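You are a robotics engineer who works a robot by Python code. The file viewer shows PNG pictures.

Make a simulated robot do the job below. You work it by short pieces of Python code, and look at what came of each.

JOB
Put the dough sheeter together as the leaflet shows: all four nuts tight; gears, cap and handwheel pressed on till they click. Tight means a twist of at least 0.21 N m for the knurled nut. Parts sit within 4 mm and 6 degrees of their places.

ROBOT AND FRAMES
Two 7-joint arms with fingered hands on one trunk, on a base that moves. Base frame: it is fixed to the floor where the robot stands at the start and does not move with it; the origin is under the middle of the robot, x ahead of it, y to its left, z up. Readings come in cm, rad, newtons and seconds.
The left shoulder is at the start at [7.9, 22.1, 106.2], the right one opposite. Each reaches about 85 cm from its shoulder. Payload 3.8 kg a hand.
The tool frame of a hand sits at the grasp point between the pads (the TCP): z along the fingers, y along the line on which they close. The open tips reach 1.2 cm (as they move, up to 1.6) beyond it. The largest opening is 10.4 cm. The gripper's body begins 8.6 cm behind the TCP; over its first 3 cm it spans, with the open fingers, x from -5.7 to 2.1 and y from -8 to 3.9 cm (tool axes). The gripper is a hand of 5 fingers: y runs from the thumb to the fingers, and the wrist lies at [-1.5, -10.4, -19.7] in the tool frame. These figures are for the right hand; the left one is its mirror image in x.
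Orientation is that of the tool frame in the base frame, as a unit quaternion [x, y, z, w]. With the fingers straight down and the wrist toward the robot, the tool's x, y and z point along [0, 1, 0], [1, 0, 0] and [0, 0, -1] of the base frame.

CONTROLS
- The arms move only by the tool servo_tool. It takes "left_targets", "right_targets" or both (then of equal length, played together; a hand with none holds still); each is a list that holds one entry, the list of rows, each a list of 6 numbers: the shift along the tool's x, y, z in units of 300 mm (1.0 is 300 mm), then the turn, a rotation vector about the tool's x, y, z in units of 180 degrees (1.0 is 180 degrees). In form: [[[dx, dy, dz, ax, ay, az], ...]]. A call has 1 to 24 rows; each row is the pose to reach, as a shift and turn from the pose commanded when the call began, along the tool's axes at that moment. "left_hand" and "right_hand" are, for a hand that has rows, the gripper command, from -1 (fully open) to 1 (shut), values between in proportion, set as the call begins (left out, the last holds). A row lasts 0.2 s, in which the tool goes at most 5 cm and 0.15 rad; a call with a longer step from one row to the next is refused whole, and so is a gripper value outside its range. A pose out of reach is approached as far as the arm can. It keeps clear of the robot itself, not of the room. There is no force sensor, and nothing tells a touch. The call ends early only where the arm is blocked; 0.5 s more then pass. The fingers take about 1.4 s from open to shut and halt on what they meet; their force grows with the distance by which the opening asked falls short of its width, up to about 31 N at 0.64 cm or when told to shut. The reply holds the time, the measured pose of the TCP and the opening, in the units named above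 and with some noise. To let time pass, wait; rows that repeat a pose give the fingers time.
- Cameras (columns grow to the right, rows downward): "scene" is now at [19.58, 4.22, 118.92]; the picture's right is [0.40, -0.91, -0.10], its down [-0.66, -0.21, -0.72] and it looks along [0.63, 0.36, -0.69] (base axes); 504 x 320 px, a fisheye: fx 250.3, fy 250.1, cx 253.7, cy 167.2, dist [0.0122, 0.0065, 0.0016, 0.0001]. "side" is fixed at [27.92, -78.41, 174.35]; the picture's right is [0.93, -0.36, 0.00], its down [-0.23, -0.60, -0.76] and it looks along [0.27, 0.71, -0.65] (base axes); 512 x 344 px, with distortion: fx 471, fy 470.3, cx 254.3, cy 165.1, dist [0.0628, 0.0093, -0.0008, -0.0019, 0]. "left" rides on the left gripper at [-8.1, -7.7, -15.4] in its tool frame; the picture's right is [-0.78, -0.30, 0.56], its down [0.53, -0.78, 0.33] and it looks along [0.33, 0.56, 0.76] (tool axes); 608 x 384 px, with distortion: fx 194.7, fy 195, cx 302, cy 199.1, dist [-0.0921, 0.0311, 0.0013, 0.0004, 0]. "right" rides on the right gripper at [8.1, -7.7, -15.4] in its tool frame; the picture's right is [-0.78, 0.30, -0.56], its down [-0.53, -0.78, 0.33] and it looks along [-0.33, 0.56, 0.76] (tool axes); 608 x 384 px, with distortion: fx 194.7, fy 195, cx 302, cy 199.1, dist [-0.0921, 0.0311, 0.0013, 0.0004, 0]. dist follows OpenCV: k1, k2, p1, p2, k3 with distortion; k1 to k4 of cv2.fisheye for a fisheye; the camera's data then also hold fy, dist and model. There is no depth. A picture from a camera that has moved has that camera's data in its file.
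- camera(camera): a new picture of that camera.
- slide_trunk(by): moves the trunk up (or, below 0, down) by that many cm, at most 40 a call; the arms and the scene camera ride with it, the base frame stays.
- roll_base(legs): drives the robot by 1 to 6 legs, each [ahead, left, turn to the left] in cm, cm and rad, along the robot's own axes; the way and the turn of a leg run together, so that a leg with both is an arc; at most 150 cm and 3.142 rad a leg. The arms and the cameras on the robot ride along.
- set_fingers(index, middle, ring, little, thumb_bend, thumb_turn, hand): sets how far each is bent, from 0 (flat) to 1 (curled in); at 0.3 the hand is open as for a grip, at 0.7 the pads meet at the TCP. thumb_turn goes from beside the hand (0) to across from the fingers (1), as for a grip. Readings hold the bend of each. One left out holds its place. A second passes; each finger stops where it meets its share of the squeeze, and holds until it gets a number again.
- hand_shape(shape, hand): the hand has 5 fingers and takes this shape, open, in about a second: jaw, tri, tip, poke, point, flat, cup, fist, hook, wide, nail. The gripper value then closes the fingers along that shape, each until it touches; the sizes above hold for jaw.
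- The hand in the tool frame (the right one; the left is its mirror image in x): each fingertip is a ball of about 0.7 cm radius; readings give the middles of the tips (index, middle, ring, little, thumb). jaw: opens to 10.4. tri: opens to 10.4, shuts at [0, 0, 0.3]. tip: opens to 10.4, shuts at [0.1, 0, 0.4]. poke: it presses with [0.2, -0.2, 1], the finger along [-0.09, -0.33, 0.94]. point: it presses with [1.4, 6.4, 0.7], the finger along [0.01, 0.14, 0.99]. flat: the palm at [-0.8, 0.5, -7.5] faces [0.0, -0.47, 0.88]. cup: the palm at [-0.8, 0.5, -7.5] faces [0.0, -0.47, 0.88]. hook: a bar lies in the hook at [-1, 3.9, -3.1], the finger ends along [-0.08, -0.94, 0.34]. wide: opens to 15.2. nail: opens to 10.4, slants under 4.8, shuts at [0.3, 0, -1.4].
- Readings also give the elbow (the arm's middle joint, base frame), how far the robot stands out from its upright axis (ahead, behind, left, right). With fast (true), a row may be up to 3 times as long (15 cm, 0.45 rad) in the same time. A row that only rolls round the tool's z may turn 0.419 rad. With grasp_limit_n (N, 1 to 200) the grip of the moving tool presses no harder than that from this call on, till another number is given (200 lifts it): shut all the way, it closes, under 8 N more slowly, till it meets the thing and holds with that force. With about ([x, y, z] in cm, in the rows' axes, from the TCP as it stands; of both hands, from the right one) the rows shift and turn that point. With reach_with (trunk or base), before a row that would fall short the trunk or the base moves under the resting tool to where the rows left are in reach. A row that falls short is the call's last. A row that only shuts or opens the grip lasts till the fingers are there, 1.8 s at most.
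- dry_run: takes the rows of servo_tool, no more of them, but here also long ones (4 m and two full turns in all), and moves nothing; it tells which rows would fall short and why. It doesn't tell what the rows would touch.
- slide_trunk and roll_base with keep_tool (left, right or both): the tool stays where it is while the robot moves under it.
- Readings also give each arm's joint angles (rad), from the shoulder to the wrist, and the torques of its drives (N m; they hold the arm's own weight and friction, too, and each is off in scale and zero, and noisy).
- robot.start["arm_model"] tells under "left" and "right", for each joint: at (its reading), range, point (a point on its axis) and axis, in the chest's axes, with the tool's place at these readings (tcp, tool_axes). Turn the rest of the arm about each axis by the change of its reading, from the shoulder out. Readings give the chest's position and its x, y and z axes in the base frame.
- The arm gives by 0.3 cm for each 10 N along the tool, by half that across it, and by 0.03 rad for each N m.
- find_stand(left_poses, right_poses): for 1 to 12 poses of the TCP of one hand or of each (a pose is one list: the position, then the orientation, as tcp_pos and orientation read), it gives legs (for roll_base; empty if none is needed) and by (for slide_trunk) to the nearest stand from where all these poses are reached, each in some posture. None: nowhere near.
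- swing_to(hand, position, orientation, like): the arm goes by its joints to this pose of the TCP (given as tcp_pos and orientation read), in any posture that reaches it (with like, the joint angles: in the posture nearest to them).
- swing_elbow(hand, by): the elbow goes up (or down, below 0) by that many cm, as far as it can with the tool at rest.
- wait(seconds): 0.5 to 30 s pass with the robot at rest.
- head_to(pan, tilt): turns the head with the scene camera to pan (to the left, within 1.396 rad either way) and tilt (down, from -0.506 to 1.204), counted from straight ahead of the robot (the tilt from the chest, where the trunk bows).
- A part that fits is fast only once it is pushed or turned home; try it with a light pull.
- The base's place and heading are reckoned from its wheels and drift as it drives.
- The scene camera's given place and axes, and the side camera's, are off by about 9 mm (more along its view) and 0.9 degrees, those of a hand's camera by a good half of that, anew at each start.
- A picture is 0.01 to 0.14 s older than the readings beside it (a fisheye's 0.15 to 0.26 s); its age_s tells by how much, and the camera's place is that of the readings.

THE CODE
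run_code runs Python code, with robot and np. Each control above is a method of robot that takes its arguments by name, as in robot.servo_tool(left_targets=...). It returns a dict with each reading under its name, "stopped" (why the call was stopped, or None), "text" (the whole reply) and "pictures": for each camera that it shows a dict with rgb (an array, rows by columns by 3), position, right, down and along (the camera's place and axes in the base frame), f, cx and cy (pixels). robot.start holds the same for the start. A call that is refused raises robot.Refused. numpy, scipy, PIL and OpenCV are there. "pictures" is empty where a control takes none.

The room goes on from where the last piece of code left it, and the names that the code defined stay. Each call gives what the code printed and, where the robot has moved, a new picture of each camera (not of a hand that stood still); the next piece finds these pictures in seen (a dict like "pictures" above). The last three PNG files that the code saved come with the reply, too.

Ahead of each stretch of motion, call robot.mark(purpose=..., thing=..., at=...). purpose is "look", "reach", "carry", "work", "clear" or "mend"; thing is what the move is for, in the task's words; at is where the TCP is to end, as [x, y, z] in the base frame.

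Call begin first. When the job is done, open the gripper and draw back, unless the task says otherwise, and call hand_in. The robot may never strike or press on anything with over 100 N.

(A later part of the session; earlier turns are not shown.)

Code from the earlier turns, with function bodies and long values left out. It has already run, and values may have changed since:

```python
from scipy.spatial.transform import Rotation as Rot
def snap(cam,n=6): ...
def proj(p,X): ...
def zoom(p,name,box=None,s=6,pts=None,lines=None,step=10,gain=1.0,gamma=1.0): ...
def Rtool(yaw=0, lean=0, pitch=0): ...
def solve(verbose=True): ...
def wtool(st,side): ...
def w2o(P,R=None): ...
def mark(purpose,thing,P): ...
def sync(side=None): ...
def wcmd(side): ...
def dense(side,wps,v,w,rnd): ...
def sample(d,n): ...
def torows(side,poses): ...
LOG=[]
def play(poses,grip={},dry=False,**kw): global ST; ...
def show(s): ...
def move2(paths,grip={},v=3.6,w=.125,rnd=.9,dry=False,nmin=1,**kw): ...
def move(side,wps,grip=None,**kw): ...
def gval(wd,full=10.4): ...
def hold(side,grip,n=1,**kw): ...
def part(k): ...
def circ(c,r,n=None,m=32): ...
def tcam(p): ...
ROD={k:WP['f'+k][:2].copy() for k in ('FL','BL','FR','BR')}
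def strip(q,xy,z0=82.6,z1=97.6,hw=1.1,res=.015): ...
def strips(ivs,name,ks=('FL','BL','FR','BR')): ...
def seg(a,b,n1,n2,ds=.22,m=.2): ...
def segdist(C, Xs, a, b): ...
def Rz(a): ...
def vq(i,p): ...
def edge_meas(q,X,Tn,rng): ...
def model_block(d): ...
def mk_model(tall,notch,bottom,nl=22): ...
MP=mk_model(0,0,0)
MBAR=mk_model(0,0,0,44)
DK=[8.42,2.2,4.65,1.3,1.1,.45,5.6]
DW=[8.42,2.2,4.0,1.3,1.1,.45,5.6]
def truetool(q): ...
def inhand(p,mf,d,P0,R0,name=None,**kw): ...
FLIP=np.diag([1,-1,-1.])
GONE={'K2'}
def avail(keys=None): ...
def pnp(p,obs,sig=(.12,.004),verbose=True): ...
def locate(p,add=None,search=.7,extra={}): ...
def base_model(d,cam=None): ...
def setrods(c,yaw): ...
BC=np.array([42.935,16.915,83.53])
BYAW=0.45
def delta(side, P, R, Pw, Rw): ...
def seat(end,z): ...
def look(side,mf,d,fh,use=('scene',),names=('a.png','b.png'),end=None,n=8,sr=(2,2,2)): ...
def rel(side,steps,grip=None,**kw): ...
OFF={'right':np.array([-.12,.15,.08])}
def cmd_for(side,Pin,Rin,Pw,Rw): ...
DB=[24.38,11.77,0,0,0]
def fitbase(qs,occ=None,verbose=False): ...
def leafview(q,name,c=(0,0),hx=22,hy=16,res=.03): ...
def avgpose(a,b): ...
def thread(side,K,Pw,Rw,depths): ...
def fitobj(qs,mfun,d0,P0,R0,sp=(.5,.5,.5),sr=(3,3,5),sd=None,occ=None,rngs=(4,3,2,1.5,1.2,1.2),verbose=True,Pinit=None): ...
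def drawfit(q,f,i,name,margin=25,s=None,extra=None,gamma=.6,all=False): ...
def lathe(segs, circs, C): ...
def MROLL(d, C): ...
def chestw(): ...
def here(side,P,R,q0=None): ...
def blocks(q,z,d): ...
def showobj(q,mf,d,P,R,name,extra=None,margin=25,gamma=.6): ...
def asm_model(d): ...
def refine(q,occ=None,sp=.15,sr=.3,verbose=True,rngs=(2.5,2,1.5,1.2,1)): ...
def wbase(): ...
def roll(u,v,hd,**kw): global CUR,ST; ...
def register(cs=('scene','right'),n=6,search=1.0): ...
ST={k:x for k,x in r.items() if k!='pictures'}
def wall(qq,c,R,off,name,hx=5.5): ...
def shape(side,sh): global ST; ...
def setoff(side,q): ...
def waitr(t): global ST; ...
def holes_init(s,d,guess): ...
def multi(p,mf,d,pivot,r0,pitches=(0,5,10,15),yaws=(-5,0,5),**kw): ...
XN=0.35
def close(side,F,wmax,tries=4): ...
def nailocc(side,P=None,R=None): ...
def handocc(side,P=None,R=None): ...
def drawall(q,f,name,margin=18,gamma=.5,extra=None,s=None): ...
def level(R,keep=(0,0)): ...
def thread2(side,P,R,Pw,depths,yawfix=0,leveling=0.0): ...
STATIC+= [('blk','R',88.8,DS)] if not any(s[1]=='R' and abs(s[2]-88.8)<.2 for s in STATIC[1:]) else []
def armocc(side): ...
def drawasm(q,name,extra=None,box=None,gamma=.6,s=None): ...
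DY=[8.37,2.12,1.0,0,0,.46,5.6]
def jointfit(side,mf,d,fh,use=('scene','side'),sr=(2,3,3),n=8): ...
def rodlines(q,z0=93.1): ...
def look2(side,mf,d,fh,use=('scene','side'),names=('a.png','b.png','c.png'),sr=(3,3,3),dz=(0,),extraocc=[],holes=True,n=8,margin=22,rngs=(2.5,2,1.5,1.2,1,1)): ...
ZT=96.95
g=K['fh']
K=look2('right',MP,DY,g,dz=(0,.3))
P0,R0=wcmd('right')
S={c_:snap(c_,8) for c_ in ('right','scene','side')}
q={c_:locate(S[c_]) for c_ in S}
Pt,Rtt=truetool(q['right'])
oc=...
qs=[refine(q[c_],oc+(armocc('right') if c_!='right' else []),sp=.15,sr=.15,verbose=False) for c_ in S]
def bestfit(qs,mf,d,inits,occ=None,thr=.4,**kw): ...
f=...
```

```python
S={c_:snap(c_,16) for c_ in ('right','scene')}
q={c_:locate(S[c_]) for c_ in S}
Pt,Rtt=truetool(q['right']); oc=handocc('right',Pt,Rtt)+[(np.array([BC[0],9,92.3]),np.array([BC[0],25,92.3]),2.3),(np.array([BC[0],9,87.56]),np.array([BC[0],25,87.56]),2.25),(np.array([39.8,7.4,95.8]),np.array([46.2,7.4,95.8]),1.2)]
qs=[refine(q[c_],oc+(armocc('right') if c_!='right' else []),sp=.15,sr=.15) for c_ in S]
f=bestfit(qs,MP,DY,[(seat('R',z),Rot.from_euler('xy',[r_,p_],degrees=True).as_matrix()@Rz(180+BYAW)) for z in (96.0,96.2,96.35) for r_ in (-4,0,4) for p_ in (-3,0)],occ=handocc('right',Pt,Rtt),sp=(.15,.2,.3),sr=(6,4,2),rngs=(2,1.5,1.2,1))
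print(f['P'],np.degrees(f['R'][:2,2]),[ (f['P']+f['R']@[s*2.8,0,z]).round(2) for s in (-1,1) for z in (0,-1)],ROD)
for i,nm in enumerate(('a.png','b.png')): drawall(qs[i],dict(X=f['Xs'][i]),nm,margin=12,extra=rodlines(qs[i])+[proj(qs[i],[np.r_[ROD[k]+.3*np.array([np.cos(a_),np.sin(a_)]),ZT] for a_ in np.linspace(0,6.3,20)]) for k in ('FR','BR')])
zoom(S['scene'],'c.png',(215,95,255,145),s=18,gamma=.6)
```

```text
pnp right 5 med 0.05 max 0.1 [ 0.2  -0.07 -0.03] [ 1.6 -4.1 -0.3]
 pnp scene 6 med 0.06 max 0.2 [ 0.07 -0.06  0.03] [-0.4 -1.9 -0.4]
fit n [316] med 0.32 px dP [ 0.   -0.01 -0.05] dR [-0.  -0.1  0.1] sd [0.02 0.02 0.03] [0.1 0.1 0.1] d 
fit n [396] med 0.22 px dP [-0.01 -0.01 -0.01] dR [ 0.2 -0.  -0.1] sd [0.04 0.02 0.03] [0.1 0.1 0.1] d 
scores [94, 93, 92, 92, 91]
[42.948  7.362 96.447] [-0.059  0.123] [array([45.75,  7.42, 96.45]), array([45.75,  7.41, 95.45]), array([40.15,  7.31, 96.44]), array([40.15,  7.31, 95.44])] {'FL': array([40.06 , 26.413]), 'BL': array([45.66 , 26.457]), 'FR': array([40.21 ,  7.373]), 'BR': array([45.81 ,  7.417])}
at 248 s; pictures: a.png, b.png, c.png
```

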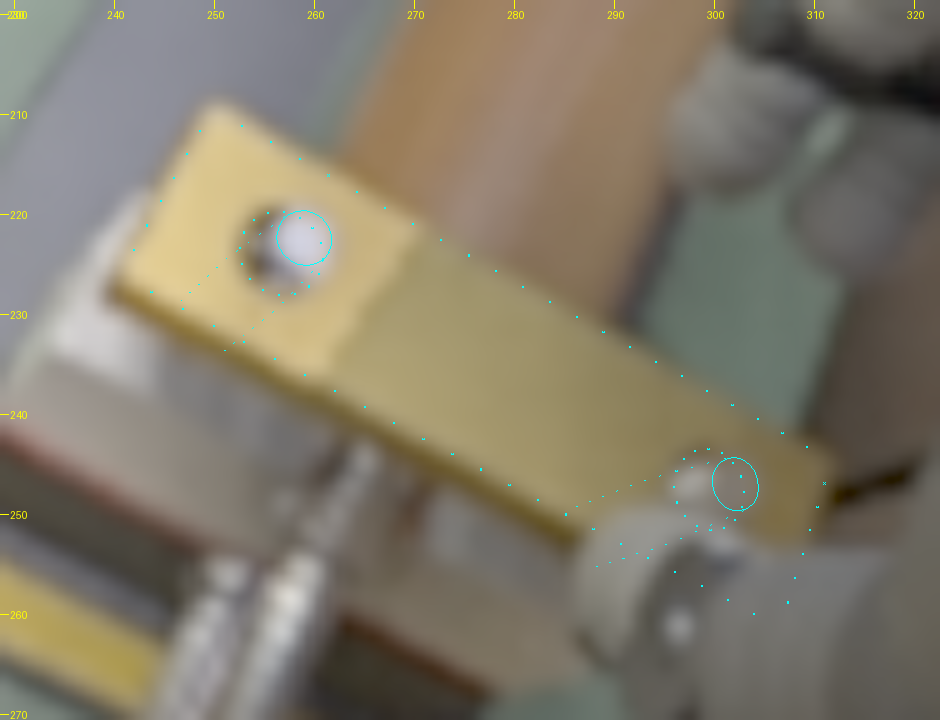

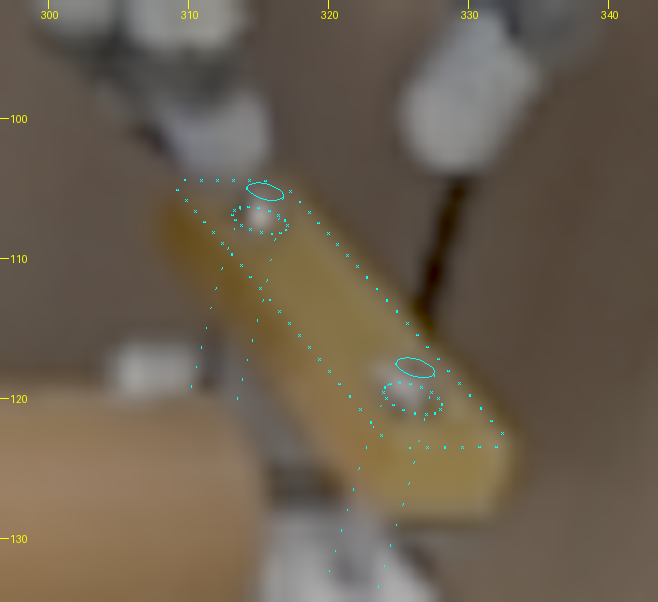

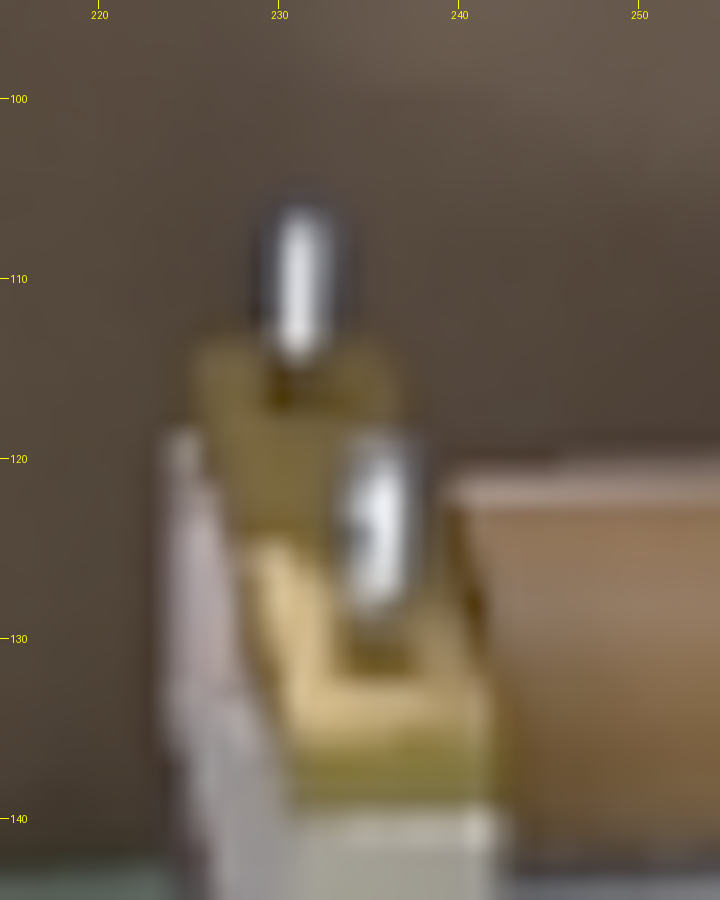

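```python
Pt,Rtt=setoff('right',qs[0]); print(ST['right_fingertips'])
ft=np.array(ST['right_fingertips']); tipm=(ft[0]+ft[1])/2
Rg=Rtool(90.4); Pg=np.array([42.85,7.4,96.45+.7])-Rg@tipm-np.array([.12,0,.2])
mark('mend','yellow strap',Pg+[0,0,-2.2])
move('right',[(Pg+[0,0,1.3],Rg),(Pg+[0,0,.1],Rg,.4)],v=1.5,w=.05,rnd=.5)
rel('right',[[0,0,-.2],[.1,0,-.25],[.2,0,-.25],[.3,0,-.3],[.35,0,-.35]])
print(ST['right_joint torques'])
p=snap('scene',6); zoom(p,'a.png',(295,85,345,145),s=15,gamma=.6); p=snap('right',6); zoom(p,'b.png',(230,180,340,280),s=9,gamma=.6)
```

```text
off [ 0.12 -0.01  0.22] [ 0.28 -0.45 -0.1 ]
[[0.78, 2.25, 0.48], [-0.86, 2.26, 0.4], [-2.57, -0.65, -5.53], [-3.64, -0.78, -6.13], [-0.03, -2.32, 0.28]]
right t 249.2 P [42.74  5.06 97.65] err [ 0.03 -0.08  0.16] [0.3 0.3 0.2] w 3.18 q [ 1.87  1.12 -1.35  1.08  2.11 -1.7  -1.3 ]
right t 250.3 P [42.83  5.16 97.28] err [-0.23  0.02  0.14] [0.2 0.3 0.2] w 3.29 q [ 1.86  1.11 -1.35  1.07  2.11 -1.7  -1.31]
[15.23, -0.76, 8.5, -0.23, 0.84, 0.18, -0.08]
at 250 s; pictures: scene, right, side, a.png, b.png
```

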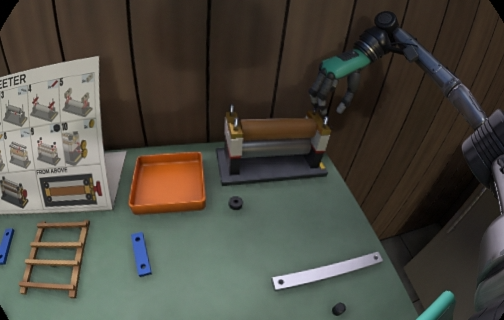

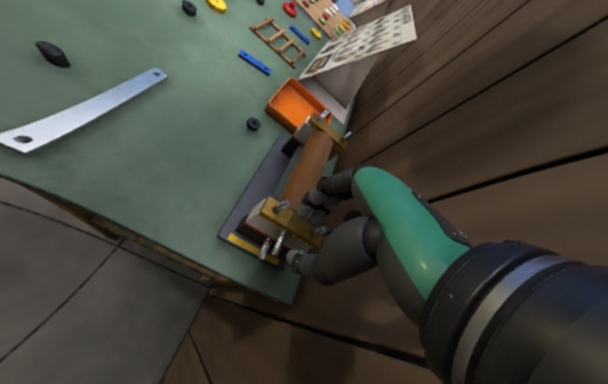

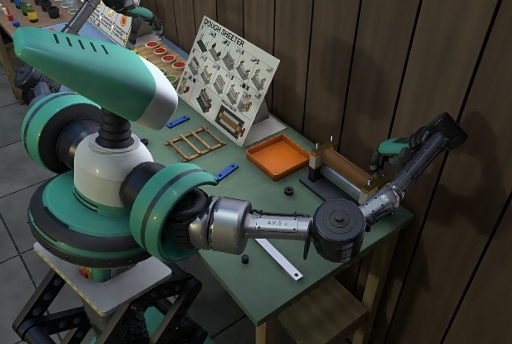

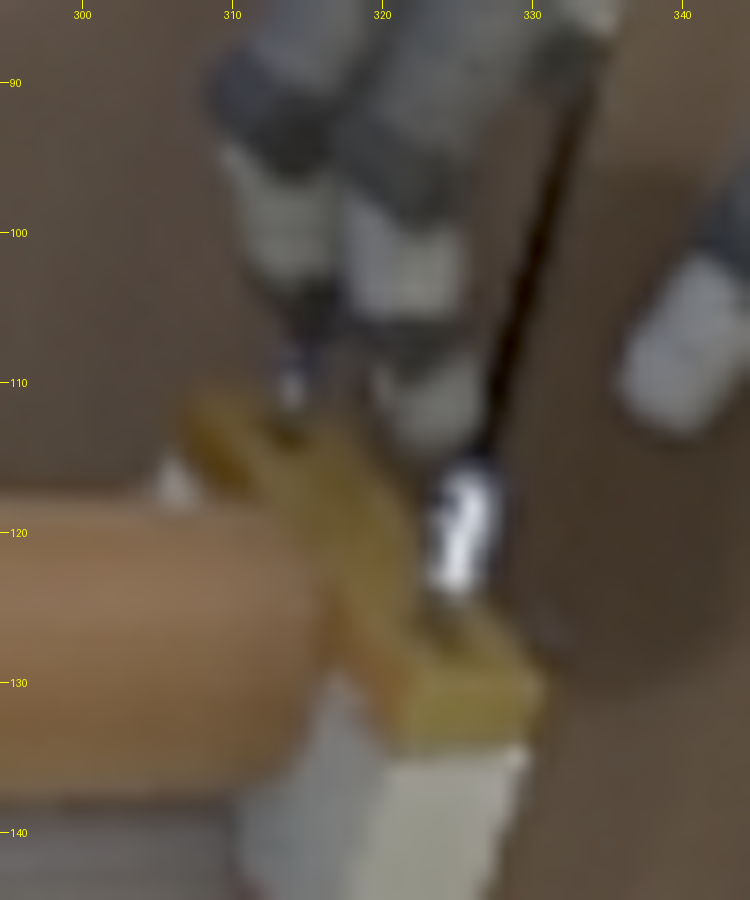

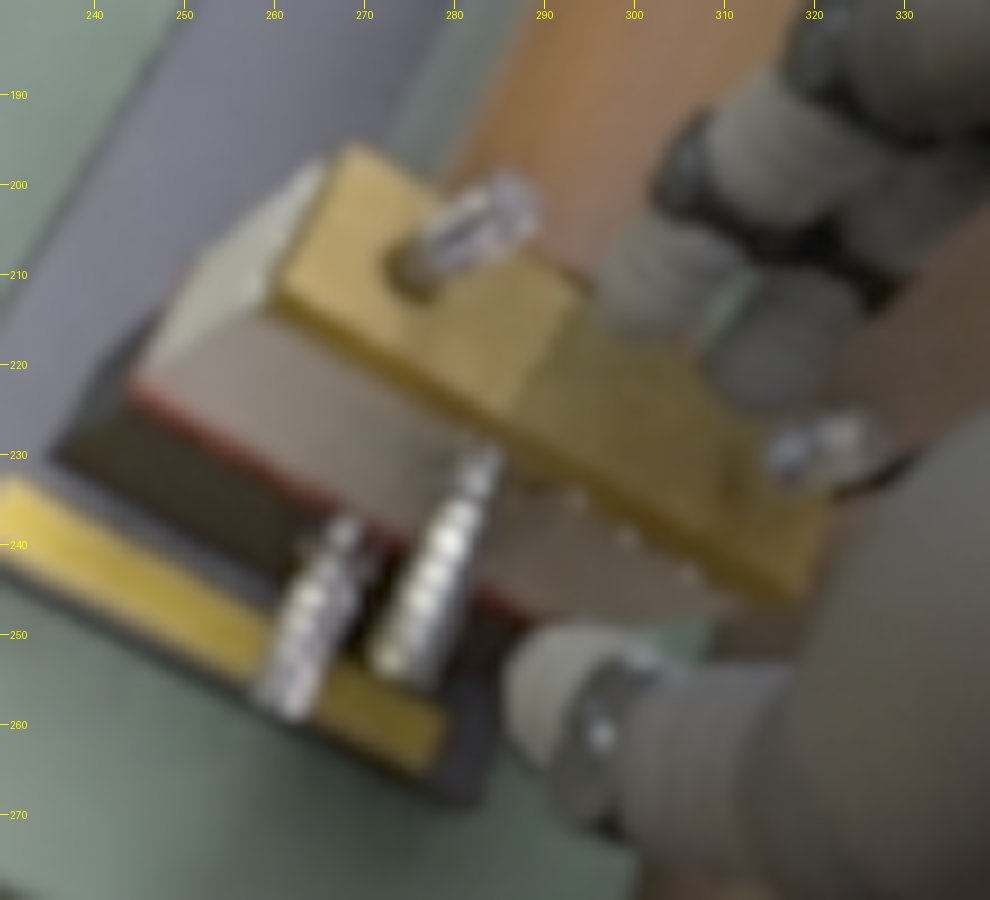

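```python
STATIC[:]=STATIC[:5]
c,a=part('B1'); Rg=Rtool(a+90); Pg=np.r_[c[:2],81.27]-XN*Rg[:,0]+.1*Rg[:,1]
hd=wbase()[2]; e=np.array([np.cos(hd),np.sin(hd),0]); back=19*e
here('right',Pg+back+[0,0,6],Rg); here('right',Pg+back,Rg)
mark('reach','long bar',Pg)
P0,R0=wcmd('right')
move('right',[(P0+[0,0,2.2],R0),(P0+[-7,3,3],Rtool(65)),(Pg+back+[-1,0,11],Rg)],rnd=.6)
shape('right','nail')
b=wbase(); roll(b[0]-back[0],b[1]-back[1],np.degrees(b[2]))
S,q=register()
setoff('right',q['right'])
move('right',[(Pg+[0,0,4.5]-OFF['right'],Rg)],grip=gval(3.3),v=1.2)
S={c_:snap(c_,8) for c_ in ('right','scene','side')}
q={c_:locate(S[c_]) for c_ in S}
Pt,Rtt=setoff('right',q['right'])
DBAR=[21.4,2.16,.8,0,0,.46,19.04]
fb_=fitobj([q[c_] for c_ in S],MBAR,DBAR,c,Rz(a+180),occ=handocc('right',Pt,Rtt)+armocc('right'),sr=(.5,.3,2),sp=(.3,.3,.1),sd=[.1,.05,0,0,0,.03,.05])
print(fb_['P'],np.degrees(np.arctan2(fb_['R'][1,0],fb_['R'][0,0])),ST['right_fingertips'])
for c_,nm in zip(S,('a.png','b.png')): drawall(q[c_],fb_,nm)
```

```text
right [32.8 17.  87.3] err 0.0 0.0 d 30 [ 1.52  1.44 -1.3   2.34  0.95 -1.31  1.17] elbow [  5. -12. 106.]
right [32.8 17.  81.3] err 0.0 0.0 d 31 [ 1.36  1.42 -1.33  2.31  0.78 -1.21  1.24] elbow [  5. -12. 105.]
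right t 253.8 P [31.74 16.95 92.45] err [-0.02 -0.01  0.18] [ 0.2 -0.4 -0.2] w 3.29 q [ 1.76  1.46 -1.38  2.37  1.09 -1.4   1.14]
roll [-19.   0.   0.] None -> [-37.8  30.4] 11.8
stand shift [ 0.11  -0.156 -0.001] {'scene': 11, 'right': 3}
 pnp scene 11 med 0.04 max 0.1 [-0.02  0.02  0.03] [ 1.4 -0.1  1.1]
 pnp right 3 med 0.04 max 0.1 [ 0.04 -0.03 -0.1 ] [-0.1  2.6 -0.8]
 off [-0.02  0.21  0.08] [ 0.   -0.01  0.03]
right t 260.8 P [14.16 13.08 85.78] err [-0.02  0.19  0.09] [-0.  -0.2  0.2] w 3.29 q [ 1.62  1.45 -1.46  2.35  0.91 -1.26  1.2 ]
 pnp right 2 med 0.01 max 0.0 [ 0.03  0.08 -0.01] [1.1 0.2 3.1]
 pnp scene 11 med 0.04 max 0.1 [0.02 0.04 0.02] [1.2 0.  1.1]
 pnp side 11 med 0.10 max 0.2 [-0.  0.  0.] [ 0. -0.  0.]
 off [0.04 0.26 0.15] [-0.03 -0.19  0.23]
fit n [74, 119, 74] med 0.09 px dP [-0.01  0.01  0.02] dR [ 0.1 -0.   0.1] sd [0.01 0.02 0.03] [0.5 0.2 0.1] d [21.28  2.15  0.8   0.    0.    0.47 18.97]
[14.049 13.441 82.941] 90.2939260955787 [[0.17, 2.41, -1.31], [-0.86, -0.37, -4.67], [-2.57, -0.65, -5.53], [-3.64, -0.78, -6.13], [0.12, -2.41, -1.55]]
at 261 s; pictures: scene, right, left, side, a.png, b.png
```

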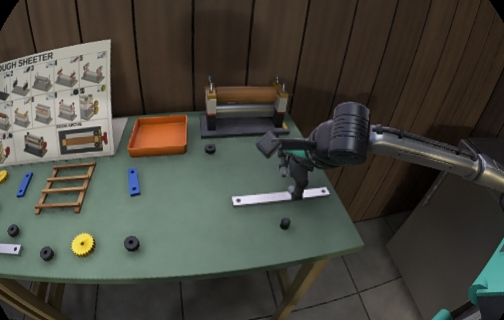

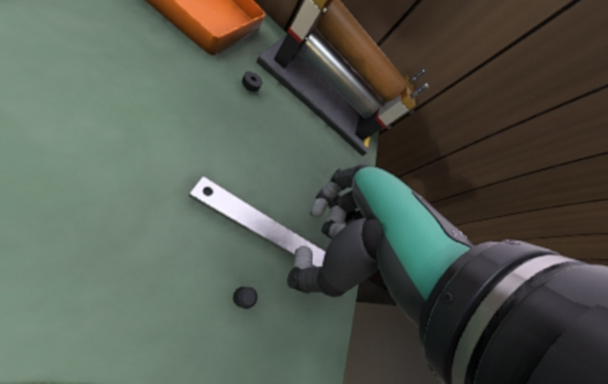

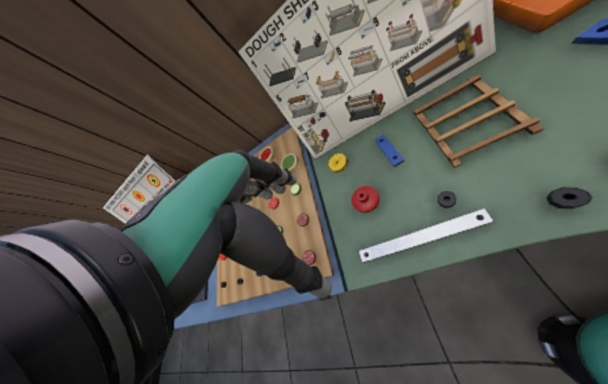

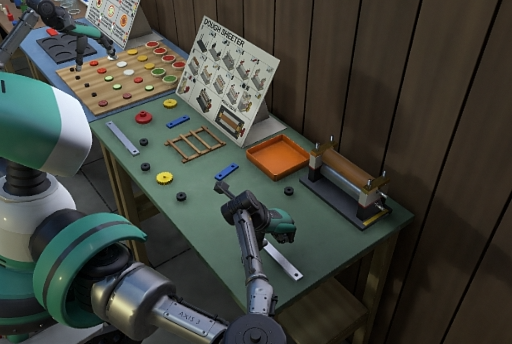

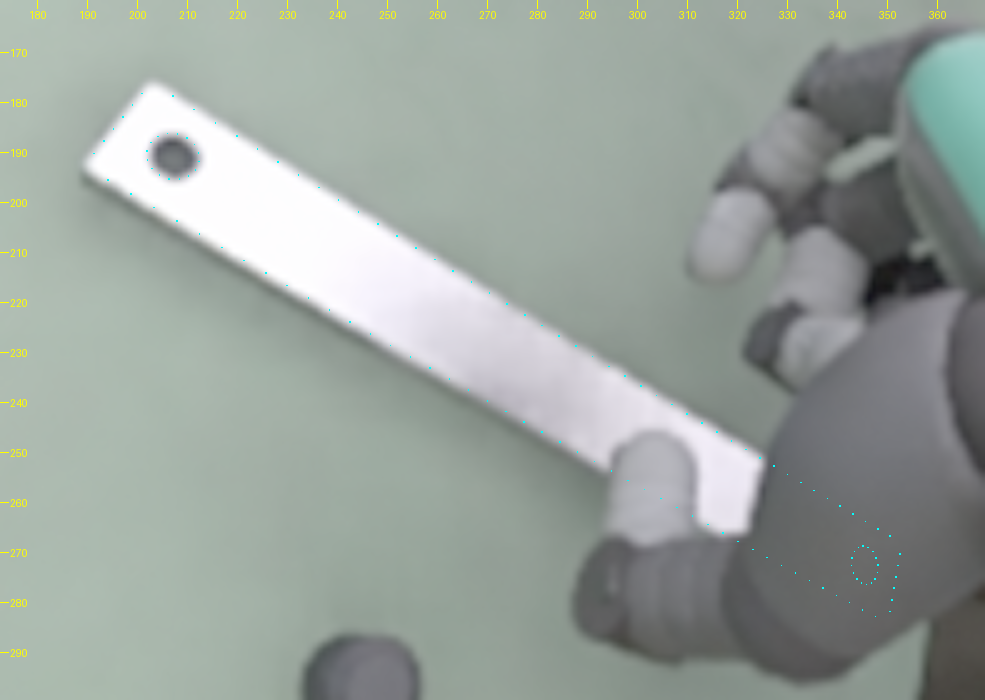

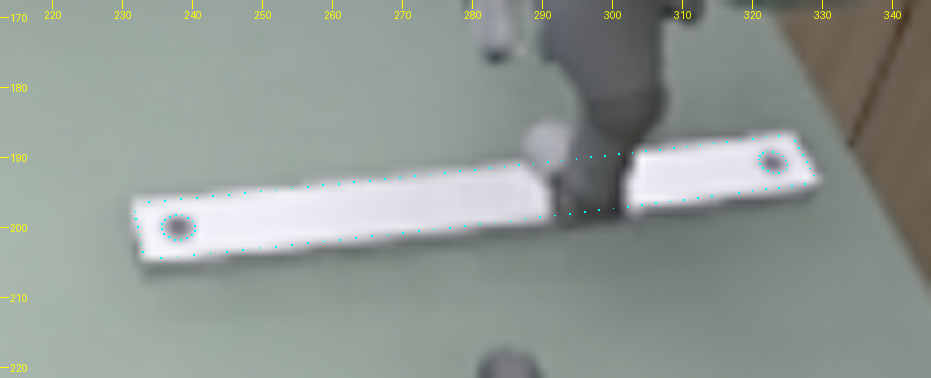

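```python
for c_,s_ in LOG:
    if s_['right_shape']=='nail': print(s_['t'],s_['right_gripper_width'],s_['right_fingertips'][0],s_['right_fingertips'][4],np.round(s_['right_tcp_pos'][2],2))
```

```text
95.7 3.33 [0.23, 2.32, -1.38] [0.2, -2.46, -1.53] 85.54
97.4 3.3 [0.2, 2.33, -1.46] [0.2, -2.46, -1.53] 81.23
98.1 2.35 [0.29, 1.68, -1.39] [0.24, -1.94, -1.42] 81.24
99.6 1.73 [0.32, 1.57, -1.42] [0.39, -1.66, -1.52] 83.52
101.6 1.76 [0.32, 1.57, -1.42] [0.39, -1.66, -1.52] 89.48
103.4 1.74 [0.32, 1.57, -1.42] [0.39, -1.66, -1.52] 81.61
104.9 3.68 [0.06, 2.67, -1.36] [0.18, -2.56, -1.46] 81.41
106.2 3.36 [0.22, 2.31, -1.41] [0.18, -2.56, -1.46] 81.36
107.1 1.91 [0.25, 1.47, -1.4] [0.22, -1.89, -1.51] 81.43
109.9 1.63 [0.3, 1.45, -1.31] [0.23, -1.7, -1.47] 98.4
113.1 1.63 [0.29, 1.56, -1.38] [0.31, -1.77, -1.37] 96.76
114.8 1.67 [0.29, 1.56, -1.38] [0.32, -1.75, -1.43] 95.45
115.9 1.67 [0.29, 1.56, -1.38] [0.32, -1.75, -1.43] 93.96
117.3 3.17 [0.21, 2.29, -1.33] [0.21, -2.41, -1.52] 93.99
120.6 3.17 [0.21, 2.29, -1.33] [0.14, -2.54, -1.51] 95.7
124.8 3.25 [0.17, 2.28, -1.28] [0.18, -2.38, -1.47] 81.27
125.5 2.32 [0.29, 1.7, -1.36] [0.19, -1.95, -1.5] 81.25
129.4 1.71 [0.29, 1.52, -1.4] [0.28, -1.74, -1.55] 98.35
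133.1 1.71 [0.29, 1.52, -1.4] [0.28, -1.74, -1.55] 96.68
134.8 1.72 [0.29, 1.52, -1.4] [0.28, -1.74, -1.55] 95.43
135.8 1.74 [0.43, 1.51, -1.39] [0.28, -1.74, -1.55] 94.09
137.3 3.24 [0.16, 2.48, -1.35] [0.22, -2.38, -1.55] 94.13
138.5 3.26 [0.16, 2.48, -1.35] [0.22, -2.38, -1.55] 98.88
260.8 3.29 [0.17, 2.41, -1.31] [0.12, -2.41, -1.55] 85.78
at 261 s; pictures: none, as the robot has not moved
```

```python
XN=.30; DBAR=[21.3,2.15,.8,0,0,.46,19.0]
c=fb_['P']; a=np.degrees(np.arctan2(fb_['R'][1,0],fb_['R'][0,0]))-90
Rg=Rtool(a); Pg=np.r_[c[:2],81.27]-XN*Rg[:,0]+.08*Rg[:,1]-np.array([.04,.24,.15])
play({'right':[(Pg+[0,0,d],Rg) for d in (3.4,1.9,.8,.25,0)]})
q0=locate(snap('right',6)); f0=inhand(snap('right',8),MBAR,DBAR,[XN,-.08,-1.65],FLIP,sp=(.2,.15,.05),sr=(.3,.3,1))
tq0=np.array(ST['right_joint torques'])
close('right',5,2.0)
mark('carry','long bar',np.r_[(ROD['BL']+ROD['BR'])/2,94])
rel('right',[[0,0,.4],[0,0,.9],[0,0,1.5]])
print(ST['right_fingertips'],ST['right_joint torques'])
GONE.add('B1')
S={c_:snap(c_,8) for c_ in ('right','scene','side')}
q={c_:locate(S[c_]) for c_ in S}
Pt,Rtt=setoff('right',q['right']); qs=[q[c_] for c_ in S]
f=bestfit(qs,MBAR,DBAR,[(Pt+Rtt@[XN,-.1,-1.35],Rtt@FLIP@Rot.from_euler('y',p_,degrees=True).as_matrix()) for p_ in (-6,-3,0,3,6)],occ=handocc('right',Pt,Rtt)+armocc('right'),sp=(.3,.3,.3),sr=(3,3,2),rngs=(4,3,2,1.5,1.2,1))
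print(f['P'],Rtt.T@(f['P']-Pt),np.degrees(Rot.from_matrix(FLIP.T@Rtt.T@f['R']).as_rotvec()))
for i,nm in enumerate(('a.png','b.png','c.png')): drawall(qs[i],f,nm)
```

```text
right t 262.1 P [13.99 12.9  81.34] err [-0.1  -0.01  0.22] [ 0.2 -0.3  0.1] w 3.36 q [ 1.52  1.44 -1.52  2.33  0.76 -1.18  1.27]
 pnp right 2 med 0.01 max 0.0 [-0.    0.08  0.02] [ 1.2 -0.5  2.5]
fit n [72] med 0.09 px dP [-0.05 -0.02 -0.02] dR [ 0.  -0.1 -0.2] sd [0.01 0.02 0.04] [0.3 0.2 0.2] d 
 in tool [ 0.25 -0.06 -1.63] rot [ 0.  -0.1 -0.2]
right t 262.8 P [14.   12.91 81.33] err [-0.09  0.    0.21] [ 0.2 -0.3  0.1] w 2.45 q [ 1.52  1.44 -1.52  2.33  0.76 -1.18  1.27]
  w 2.05
  w 1.91
[[0.35, 1.63, -1.44], [-0.79, -0.37, -5.29], [-2.49, -0.69, -6.04], [-3.59, -0.74, -6.74], [0.27, -1.74, -1.56]]
right t 264.8 P [13.98 12.95 82.75] err [-0.11  0.05  0.13] [ 0.1 -0.2  0.1] w 1.81 q [ 1.54  1.45 -1.49  2.34  0.81 -1.21  1.25]
[[0.35, 1.63, -1.44], [-0.81, -0.3, -5.65], [-2.47, -0.67, -6.33], [-3.65, -0.54, -6.93], [0.27, -1.74, -1.56]] [11.0, 2.13, 9.36, -0.03, -0.57, 0.15, -0.05]
 pnp right 1 med 0.01 max 0.0 [-0.02  0.02 -0.03] [0.2 1.3 0.8]
 pnp scene 9 med 0.04 max 0.1 [0.03 0.04 0.02] [1.1 0.  1.2]
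 pnp side 10 med 0.10 max 0.2 [-0.  0.  0.] [ 0. -0.  0.]
 off [-0.06  0.11  0.11] [-0.02 -0.16  0.22]
scores [206, 205, 205, 179, 117]
[14.026 13.341 84.183] [ 0.325 -0.002 -1.451] [-0.088  0.889 -0.17 ]
at 265 s; pictures: scene, right, side, a.png, b.png, c.png
```

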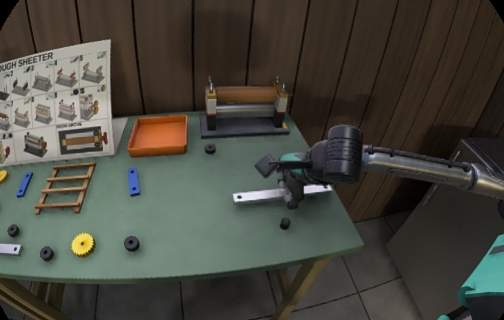

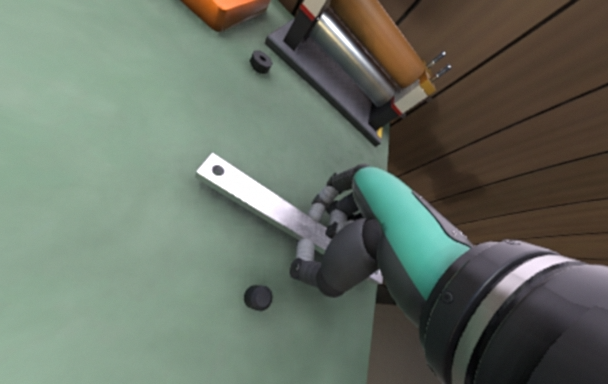

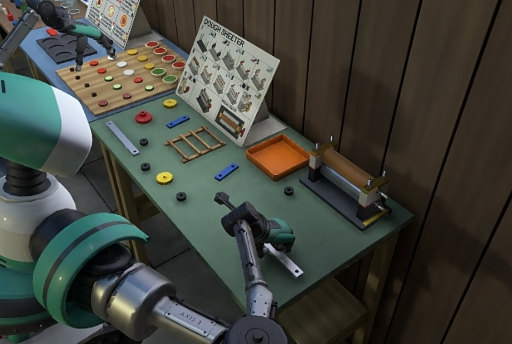

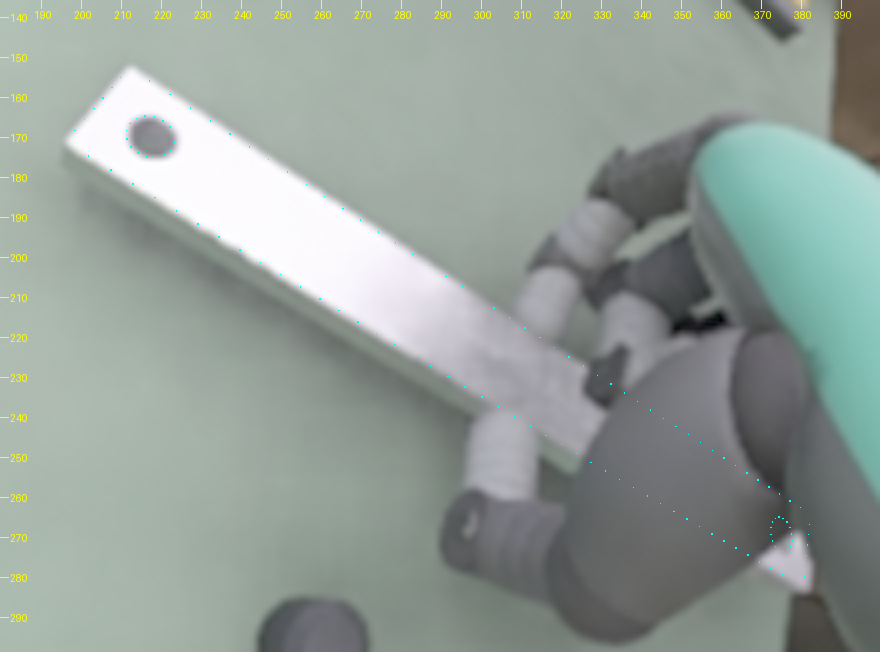

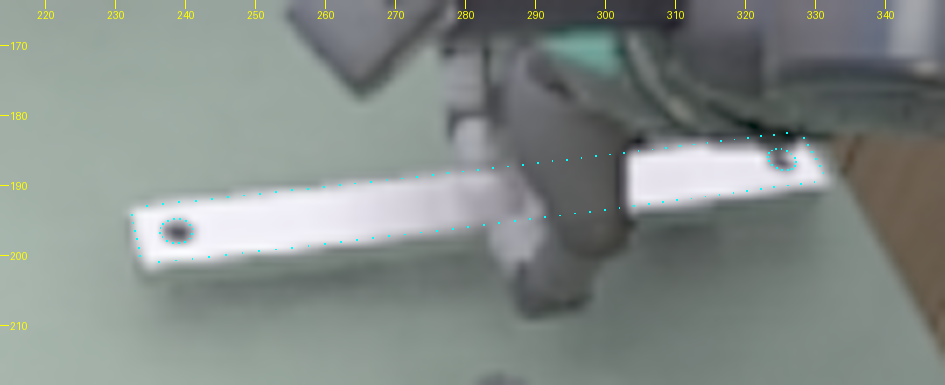

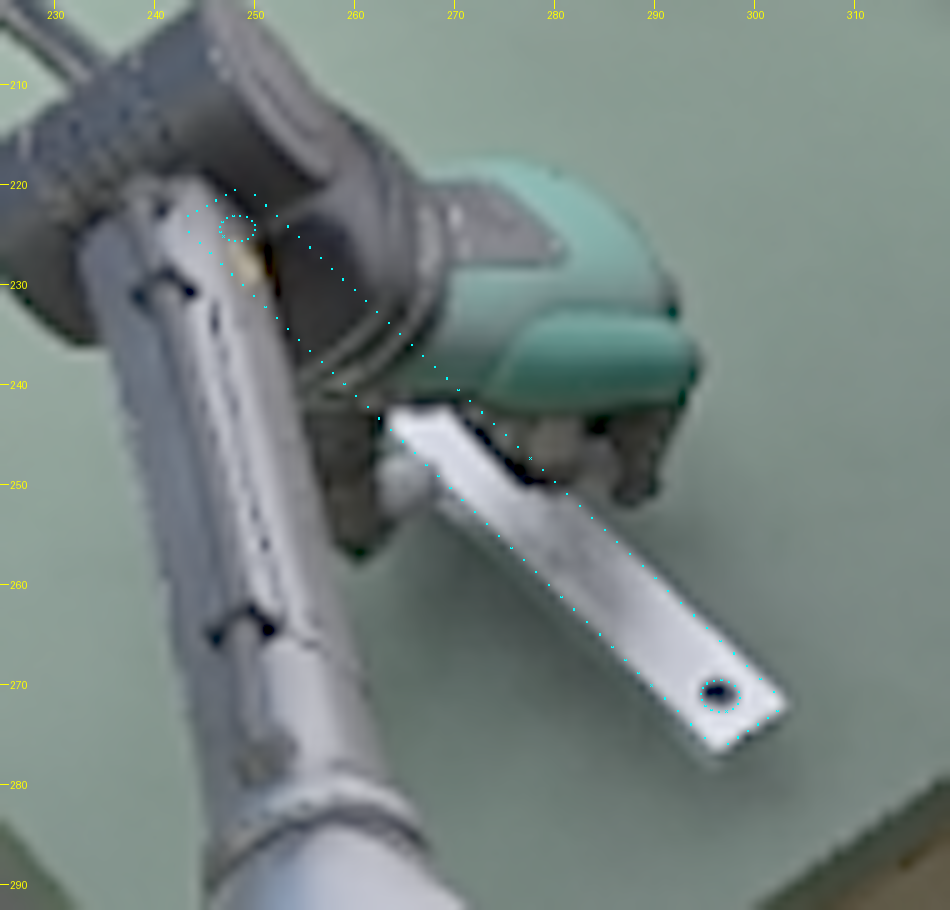

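```python
g=dict(P=Rtt.T@(f['P']-Pt),R=Rtt.T@f['R'])
P0,R0=wcmd('right')
move('right',[(P0+[1,0,16],R0)],v=2.6)
fh=inhand(snap('right',6),MBAR,DBAR,g['P'],g['R'],sp=(.2,.15,.1),sr=(2,3,2),rngs=(5,3,2,1.5,1.2))
assert abs(Rot.from_matrix(FLIP.T@fh['R']).as_rotvec()[1])<.1
roll(-20.5,33.6,11.7); S,q=register(); setoff('right',q['right'])
fh=inhand(S['right'],MBAR,DBAR,fh['P'],fh['R'],'a.png',sp=(.2,.15,.1),sr=(2,3,2),rngs=(5,3,2,1.5,1.2))
print(ST['right_fingertips'],ST['right_gripper_width'])
```

```text
right t 267.1 P [15.07 12.81 98.76] err [-0.02 -0.09  0.14] [ 0.1 -0.1  0.1] w 1.81 q [ 1.84  1.38 -1.26  2.25  1.24 -1.52  1.04]
fit n [70] med 0.10 px dP [-0.04  0.03  0.04] dR [-0.  -0.9  0.6] sd [0.03 0.05 0.08] [0.9 0.8 0.4] d 
 in tool [ 0.28 -0.03 -1.49] rot [-0.1  0.   0.4]
roll [17.47 -0.29 -0.  ] None -> [-20.4  33.2] 11.7
stand shift [ 0.19  -0.083 -0.001] {'scene': 4, 'right': 1}
 pnp scene 4 med 0.05 max 0.1 [ 0.03  0.02 -0.04] [ 0.9 -0.6  0.9]
 pnp right 1 med 0.01 max 0.0 [-0.03 -0.02 -0.01] [-0.8  0.9 -0.1]
 off [-0.11  0.15  0.04] [-0.16  0.06  0.13]
fit n [69] med 0.16 px dP [-0.01  0.06  0.14] dR [-2.8  0.5 -0.1] sd [0.02 0.04 0.06] [1.  0.5 0.3] d 
 in tool [ 0.27 -0.1  -1.63] rot [-2.9  0.5  0.3]
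[[0.35, 1.63, -1.44], [-0.81, -0.3, -5.65], [-2.47, -0.67, -6.33], [-3.65, -0.54, -6.93], [0.27, -1.74, -1.56]] 1.81
at 270 s; pictures: scene, right, left, side, a.png
```

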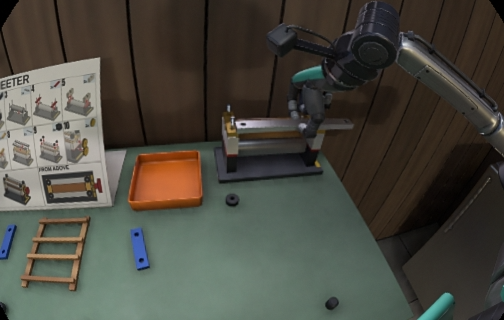

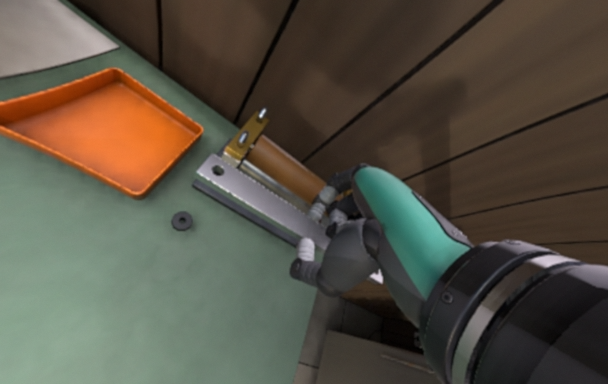

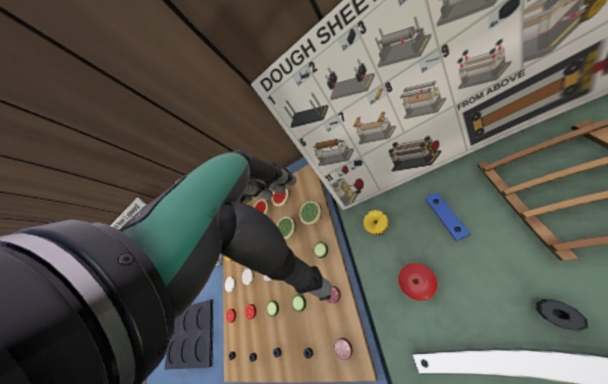

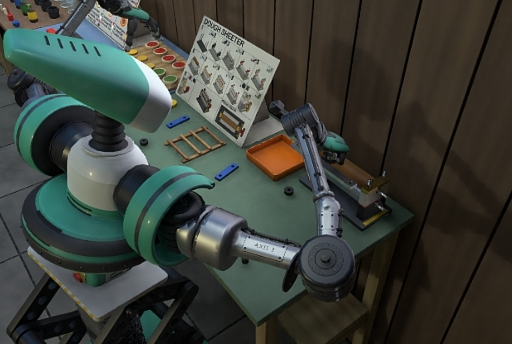

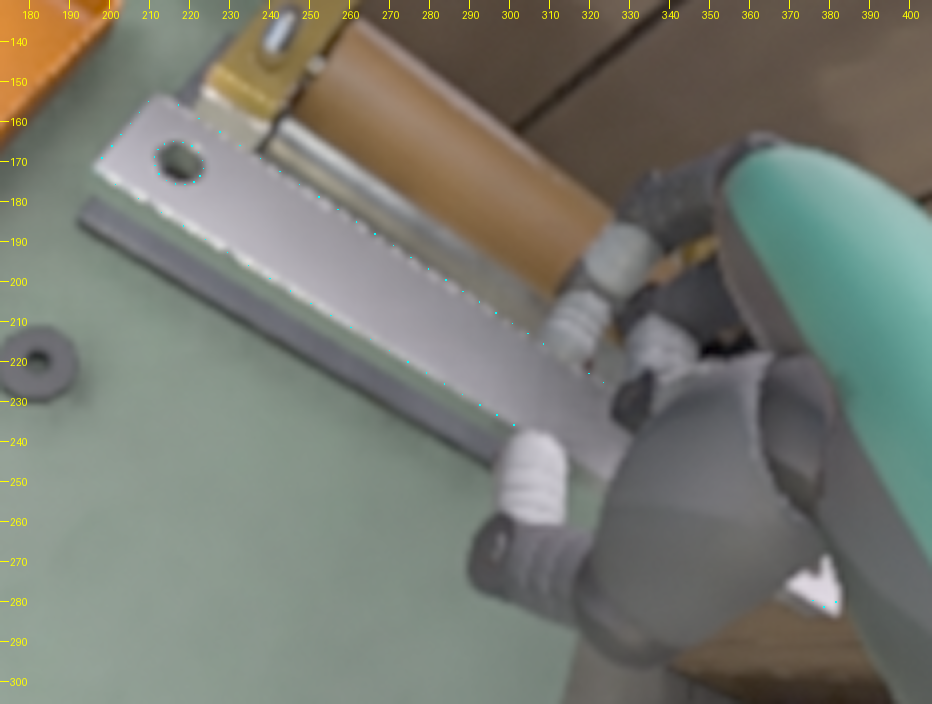

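```python
print(DB,DK,DW)
def stack_model(d):
    zk,zs,zw,zy,Lk,Wk,Ly,Wy=d; E=[]; X,Y,Z=np.eye(3)
    def S_(a,b,n1,n2,n):
        a=np.array(a,float);b=np.array(b,float); t=(b-a)/np.linalg.norm(b-a); s=np.linspace(0,1,n+2)[1:-1,None]
        E.append(np.hstack([a+(b-a)*s,np.tile(np.r_[t,n1,n2],(n,1))]))
    z0=BC[2]
    for v0 in (-9.52,9.52):
        l,w=Lk/2,Wk/2
        for sx in (-1,1):
            for sy in (-1,1):
                S_((sx*l,v0+sy*w,0),(sx*l,v0+sy*w,zk-z0),sx*X,sy*Y,8); S_((sx*l,v0+sy*w,zs-z0),(sx*l,v0+sy*w,zw-z0),sx*X,sy*Y,8)
        for z in (z0,zs,zw):
            for sy in (-1,1):
                for sx in (-1,1): S_((sx*.9,v0+sy*w,z-z0),(sx*l,v0+sy*w,z-z0),sy*Y,sy*Y,8)
            for sx in (-1,1): S_((sx*l,v0-w,z-z0),(sx*l,v0+w,z-z0),sx*X,sx*X,6)
        l,w=Ly/2,Wy/2
        for sy in (-1,1): S_((-l,v0+sy*w,zy-z0),(l,v0+sy*w,zy-z0),Z,sy*Y,20)
        for sx in (-1,1): S_((sx*l,v0-w,zy-z0),(sx*l,v0+w,zy-z0),Z,sx*X,6)
    return np.vstack(E+[base_model(DB)])
DST=np.array([88.3,89.1,93.05,94.15,8.42,2.2,8.37,2.12])
def asmocc():
    o=[(np.array([BC[0]-.07,25-2,z]),np.array([BC[0]+.07,8.8+2,z]),2.2) for z in (92.34,87.56)]
    o+=[(np.r_[seat(e,z)[:2]+[-3.2,0],z],np.r_[seat(e,z)[:2]+[3.2,0],z],.98) for e in 'LR' for z in (84.6,86,87.4,88.8,90.2,91.6,93.05)]
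    return o
S={c_:snap(c_,16) for c_ in ('right','scene','side')}
q={c_:locate(S[c_]) for c_ in S}
Pt,Rtt=truetool(q['right']); barocc=[(Pt+[0,-10,1.1],Pt+[0,10,1.1],1.3)]
oc=asmocc()+handocc('right',Pt,Rtt)+barocc
fs_=fitobj([q['scene'],q['side']],stack_model,DST,BC,Rz(BYAW),sp=(.1,)*3,sr=(.1,)*3,sd=[0,.1,.1,.15,.05,.05,.05,.05],occ=oc+armocc('right'),rngs=(2,1.5,1.2,1))
for i,c_ in enumerate(('scene','side')): drawfit(q[c_],fs_,i,('a.png','b.png')[i],margin=5)
```

```text
[24.38, 11.77, 0, 0, 0] [8.42, 2.2, 4.75, 1.3, 1.1, 0.45, 5.6] [8.42, 2.2, 4.0, 1.3, 1.1, 0.45, 5.6]
 pnp right 1 med 0.01 max 0.0 [-0.02 -0.02 -0.01] [-0.8  0.9 -0.1]
 pnp scene 4 med 0.05 max 0.1 [ 0.03  0.02 -0.04] [ 0.9 -0.6  0.9]
 pnp side 6 med 0.10 max 0.2 [0. 0. 0.] [ 0. -0. -0.]
fit n [273, 185] med 0.20 px dP [-0.12  0.01  0.05] dR [ 0.1 -0.  -0. ] sd [0.03 0.01 0.03] [0.1 0.1 0.1] d [88.3  88.95 93.13 94.24  8.4   2.18  8.36  2.14]
at 270 s; pictures: a.png, b.png
```

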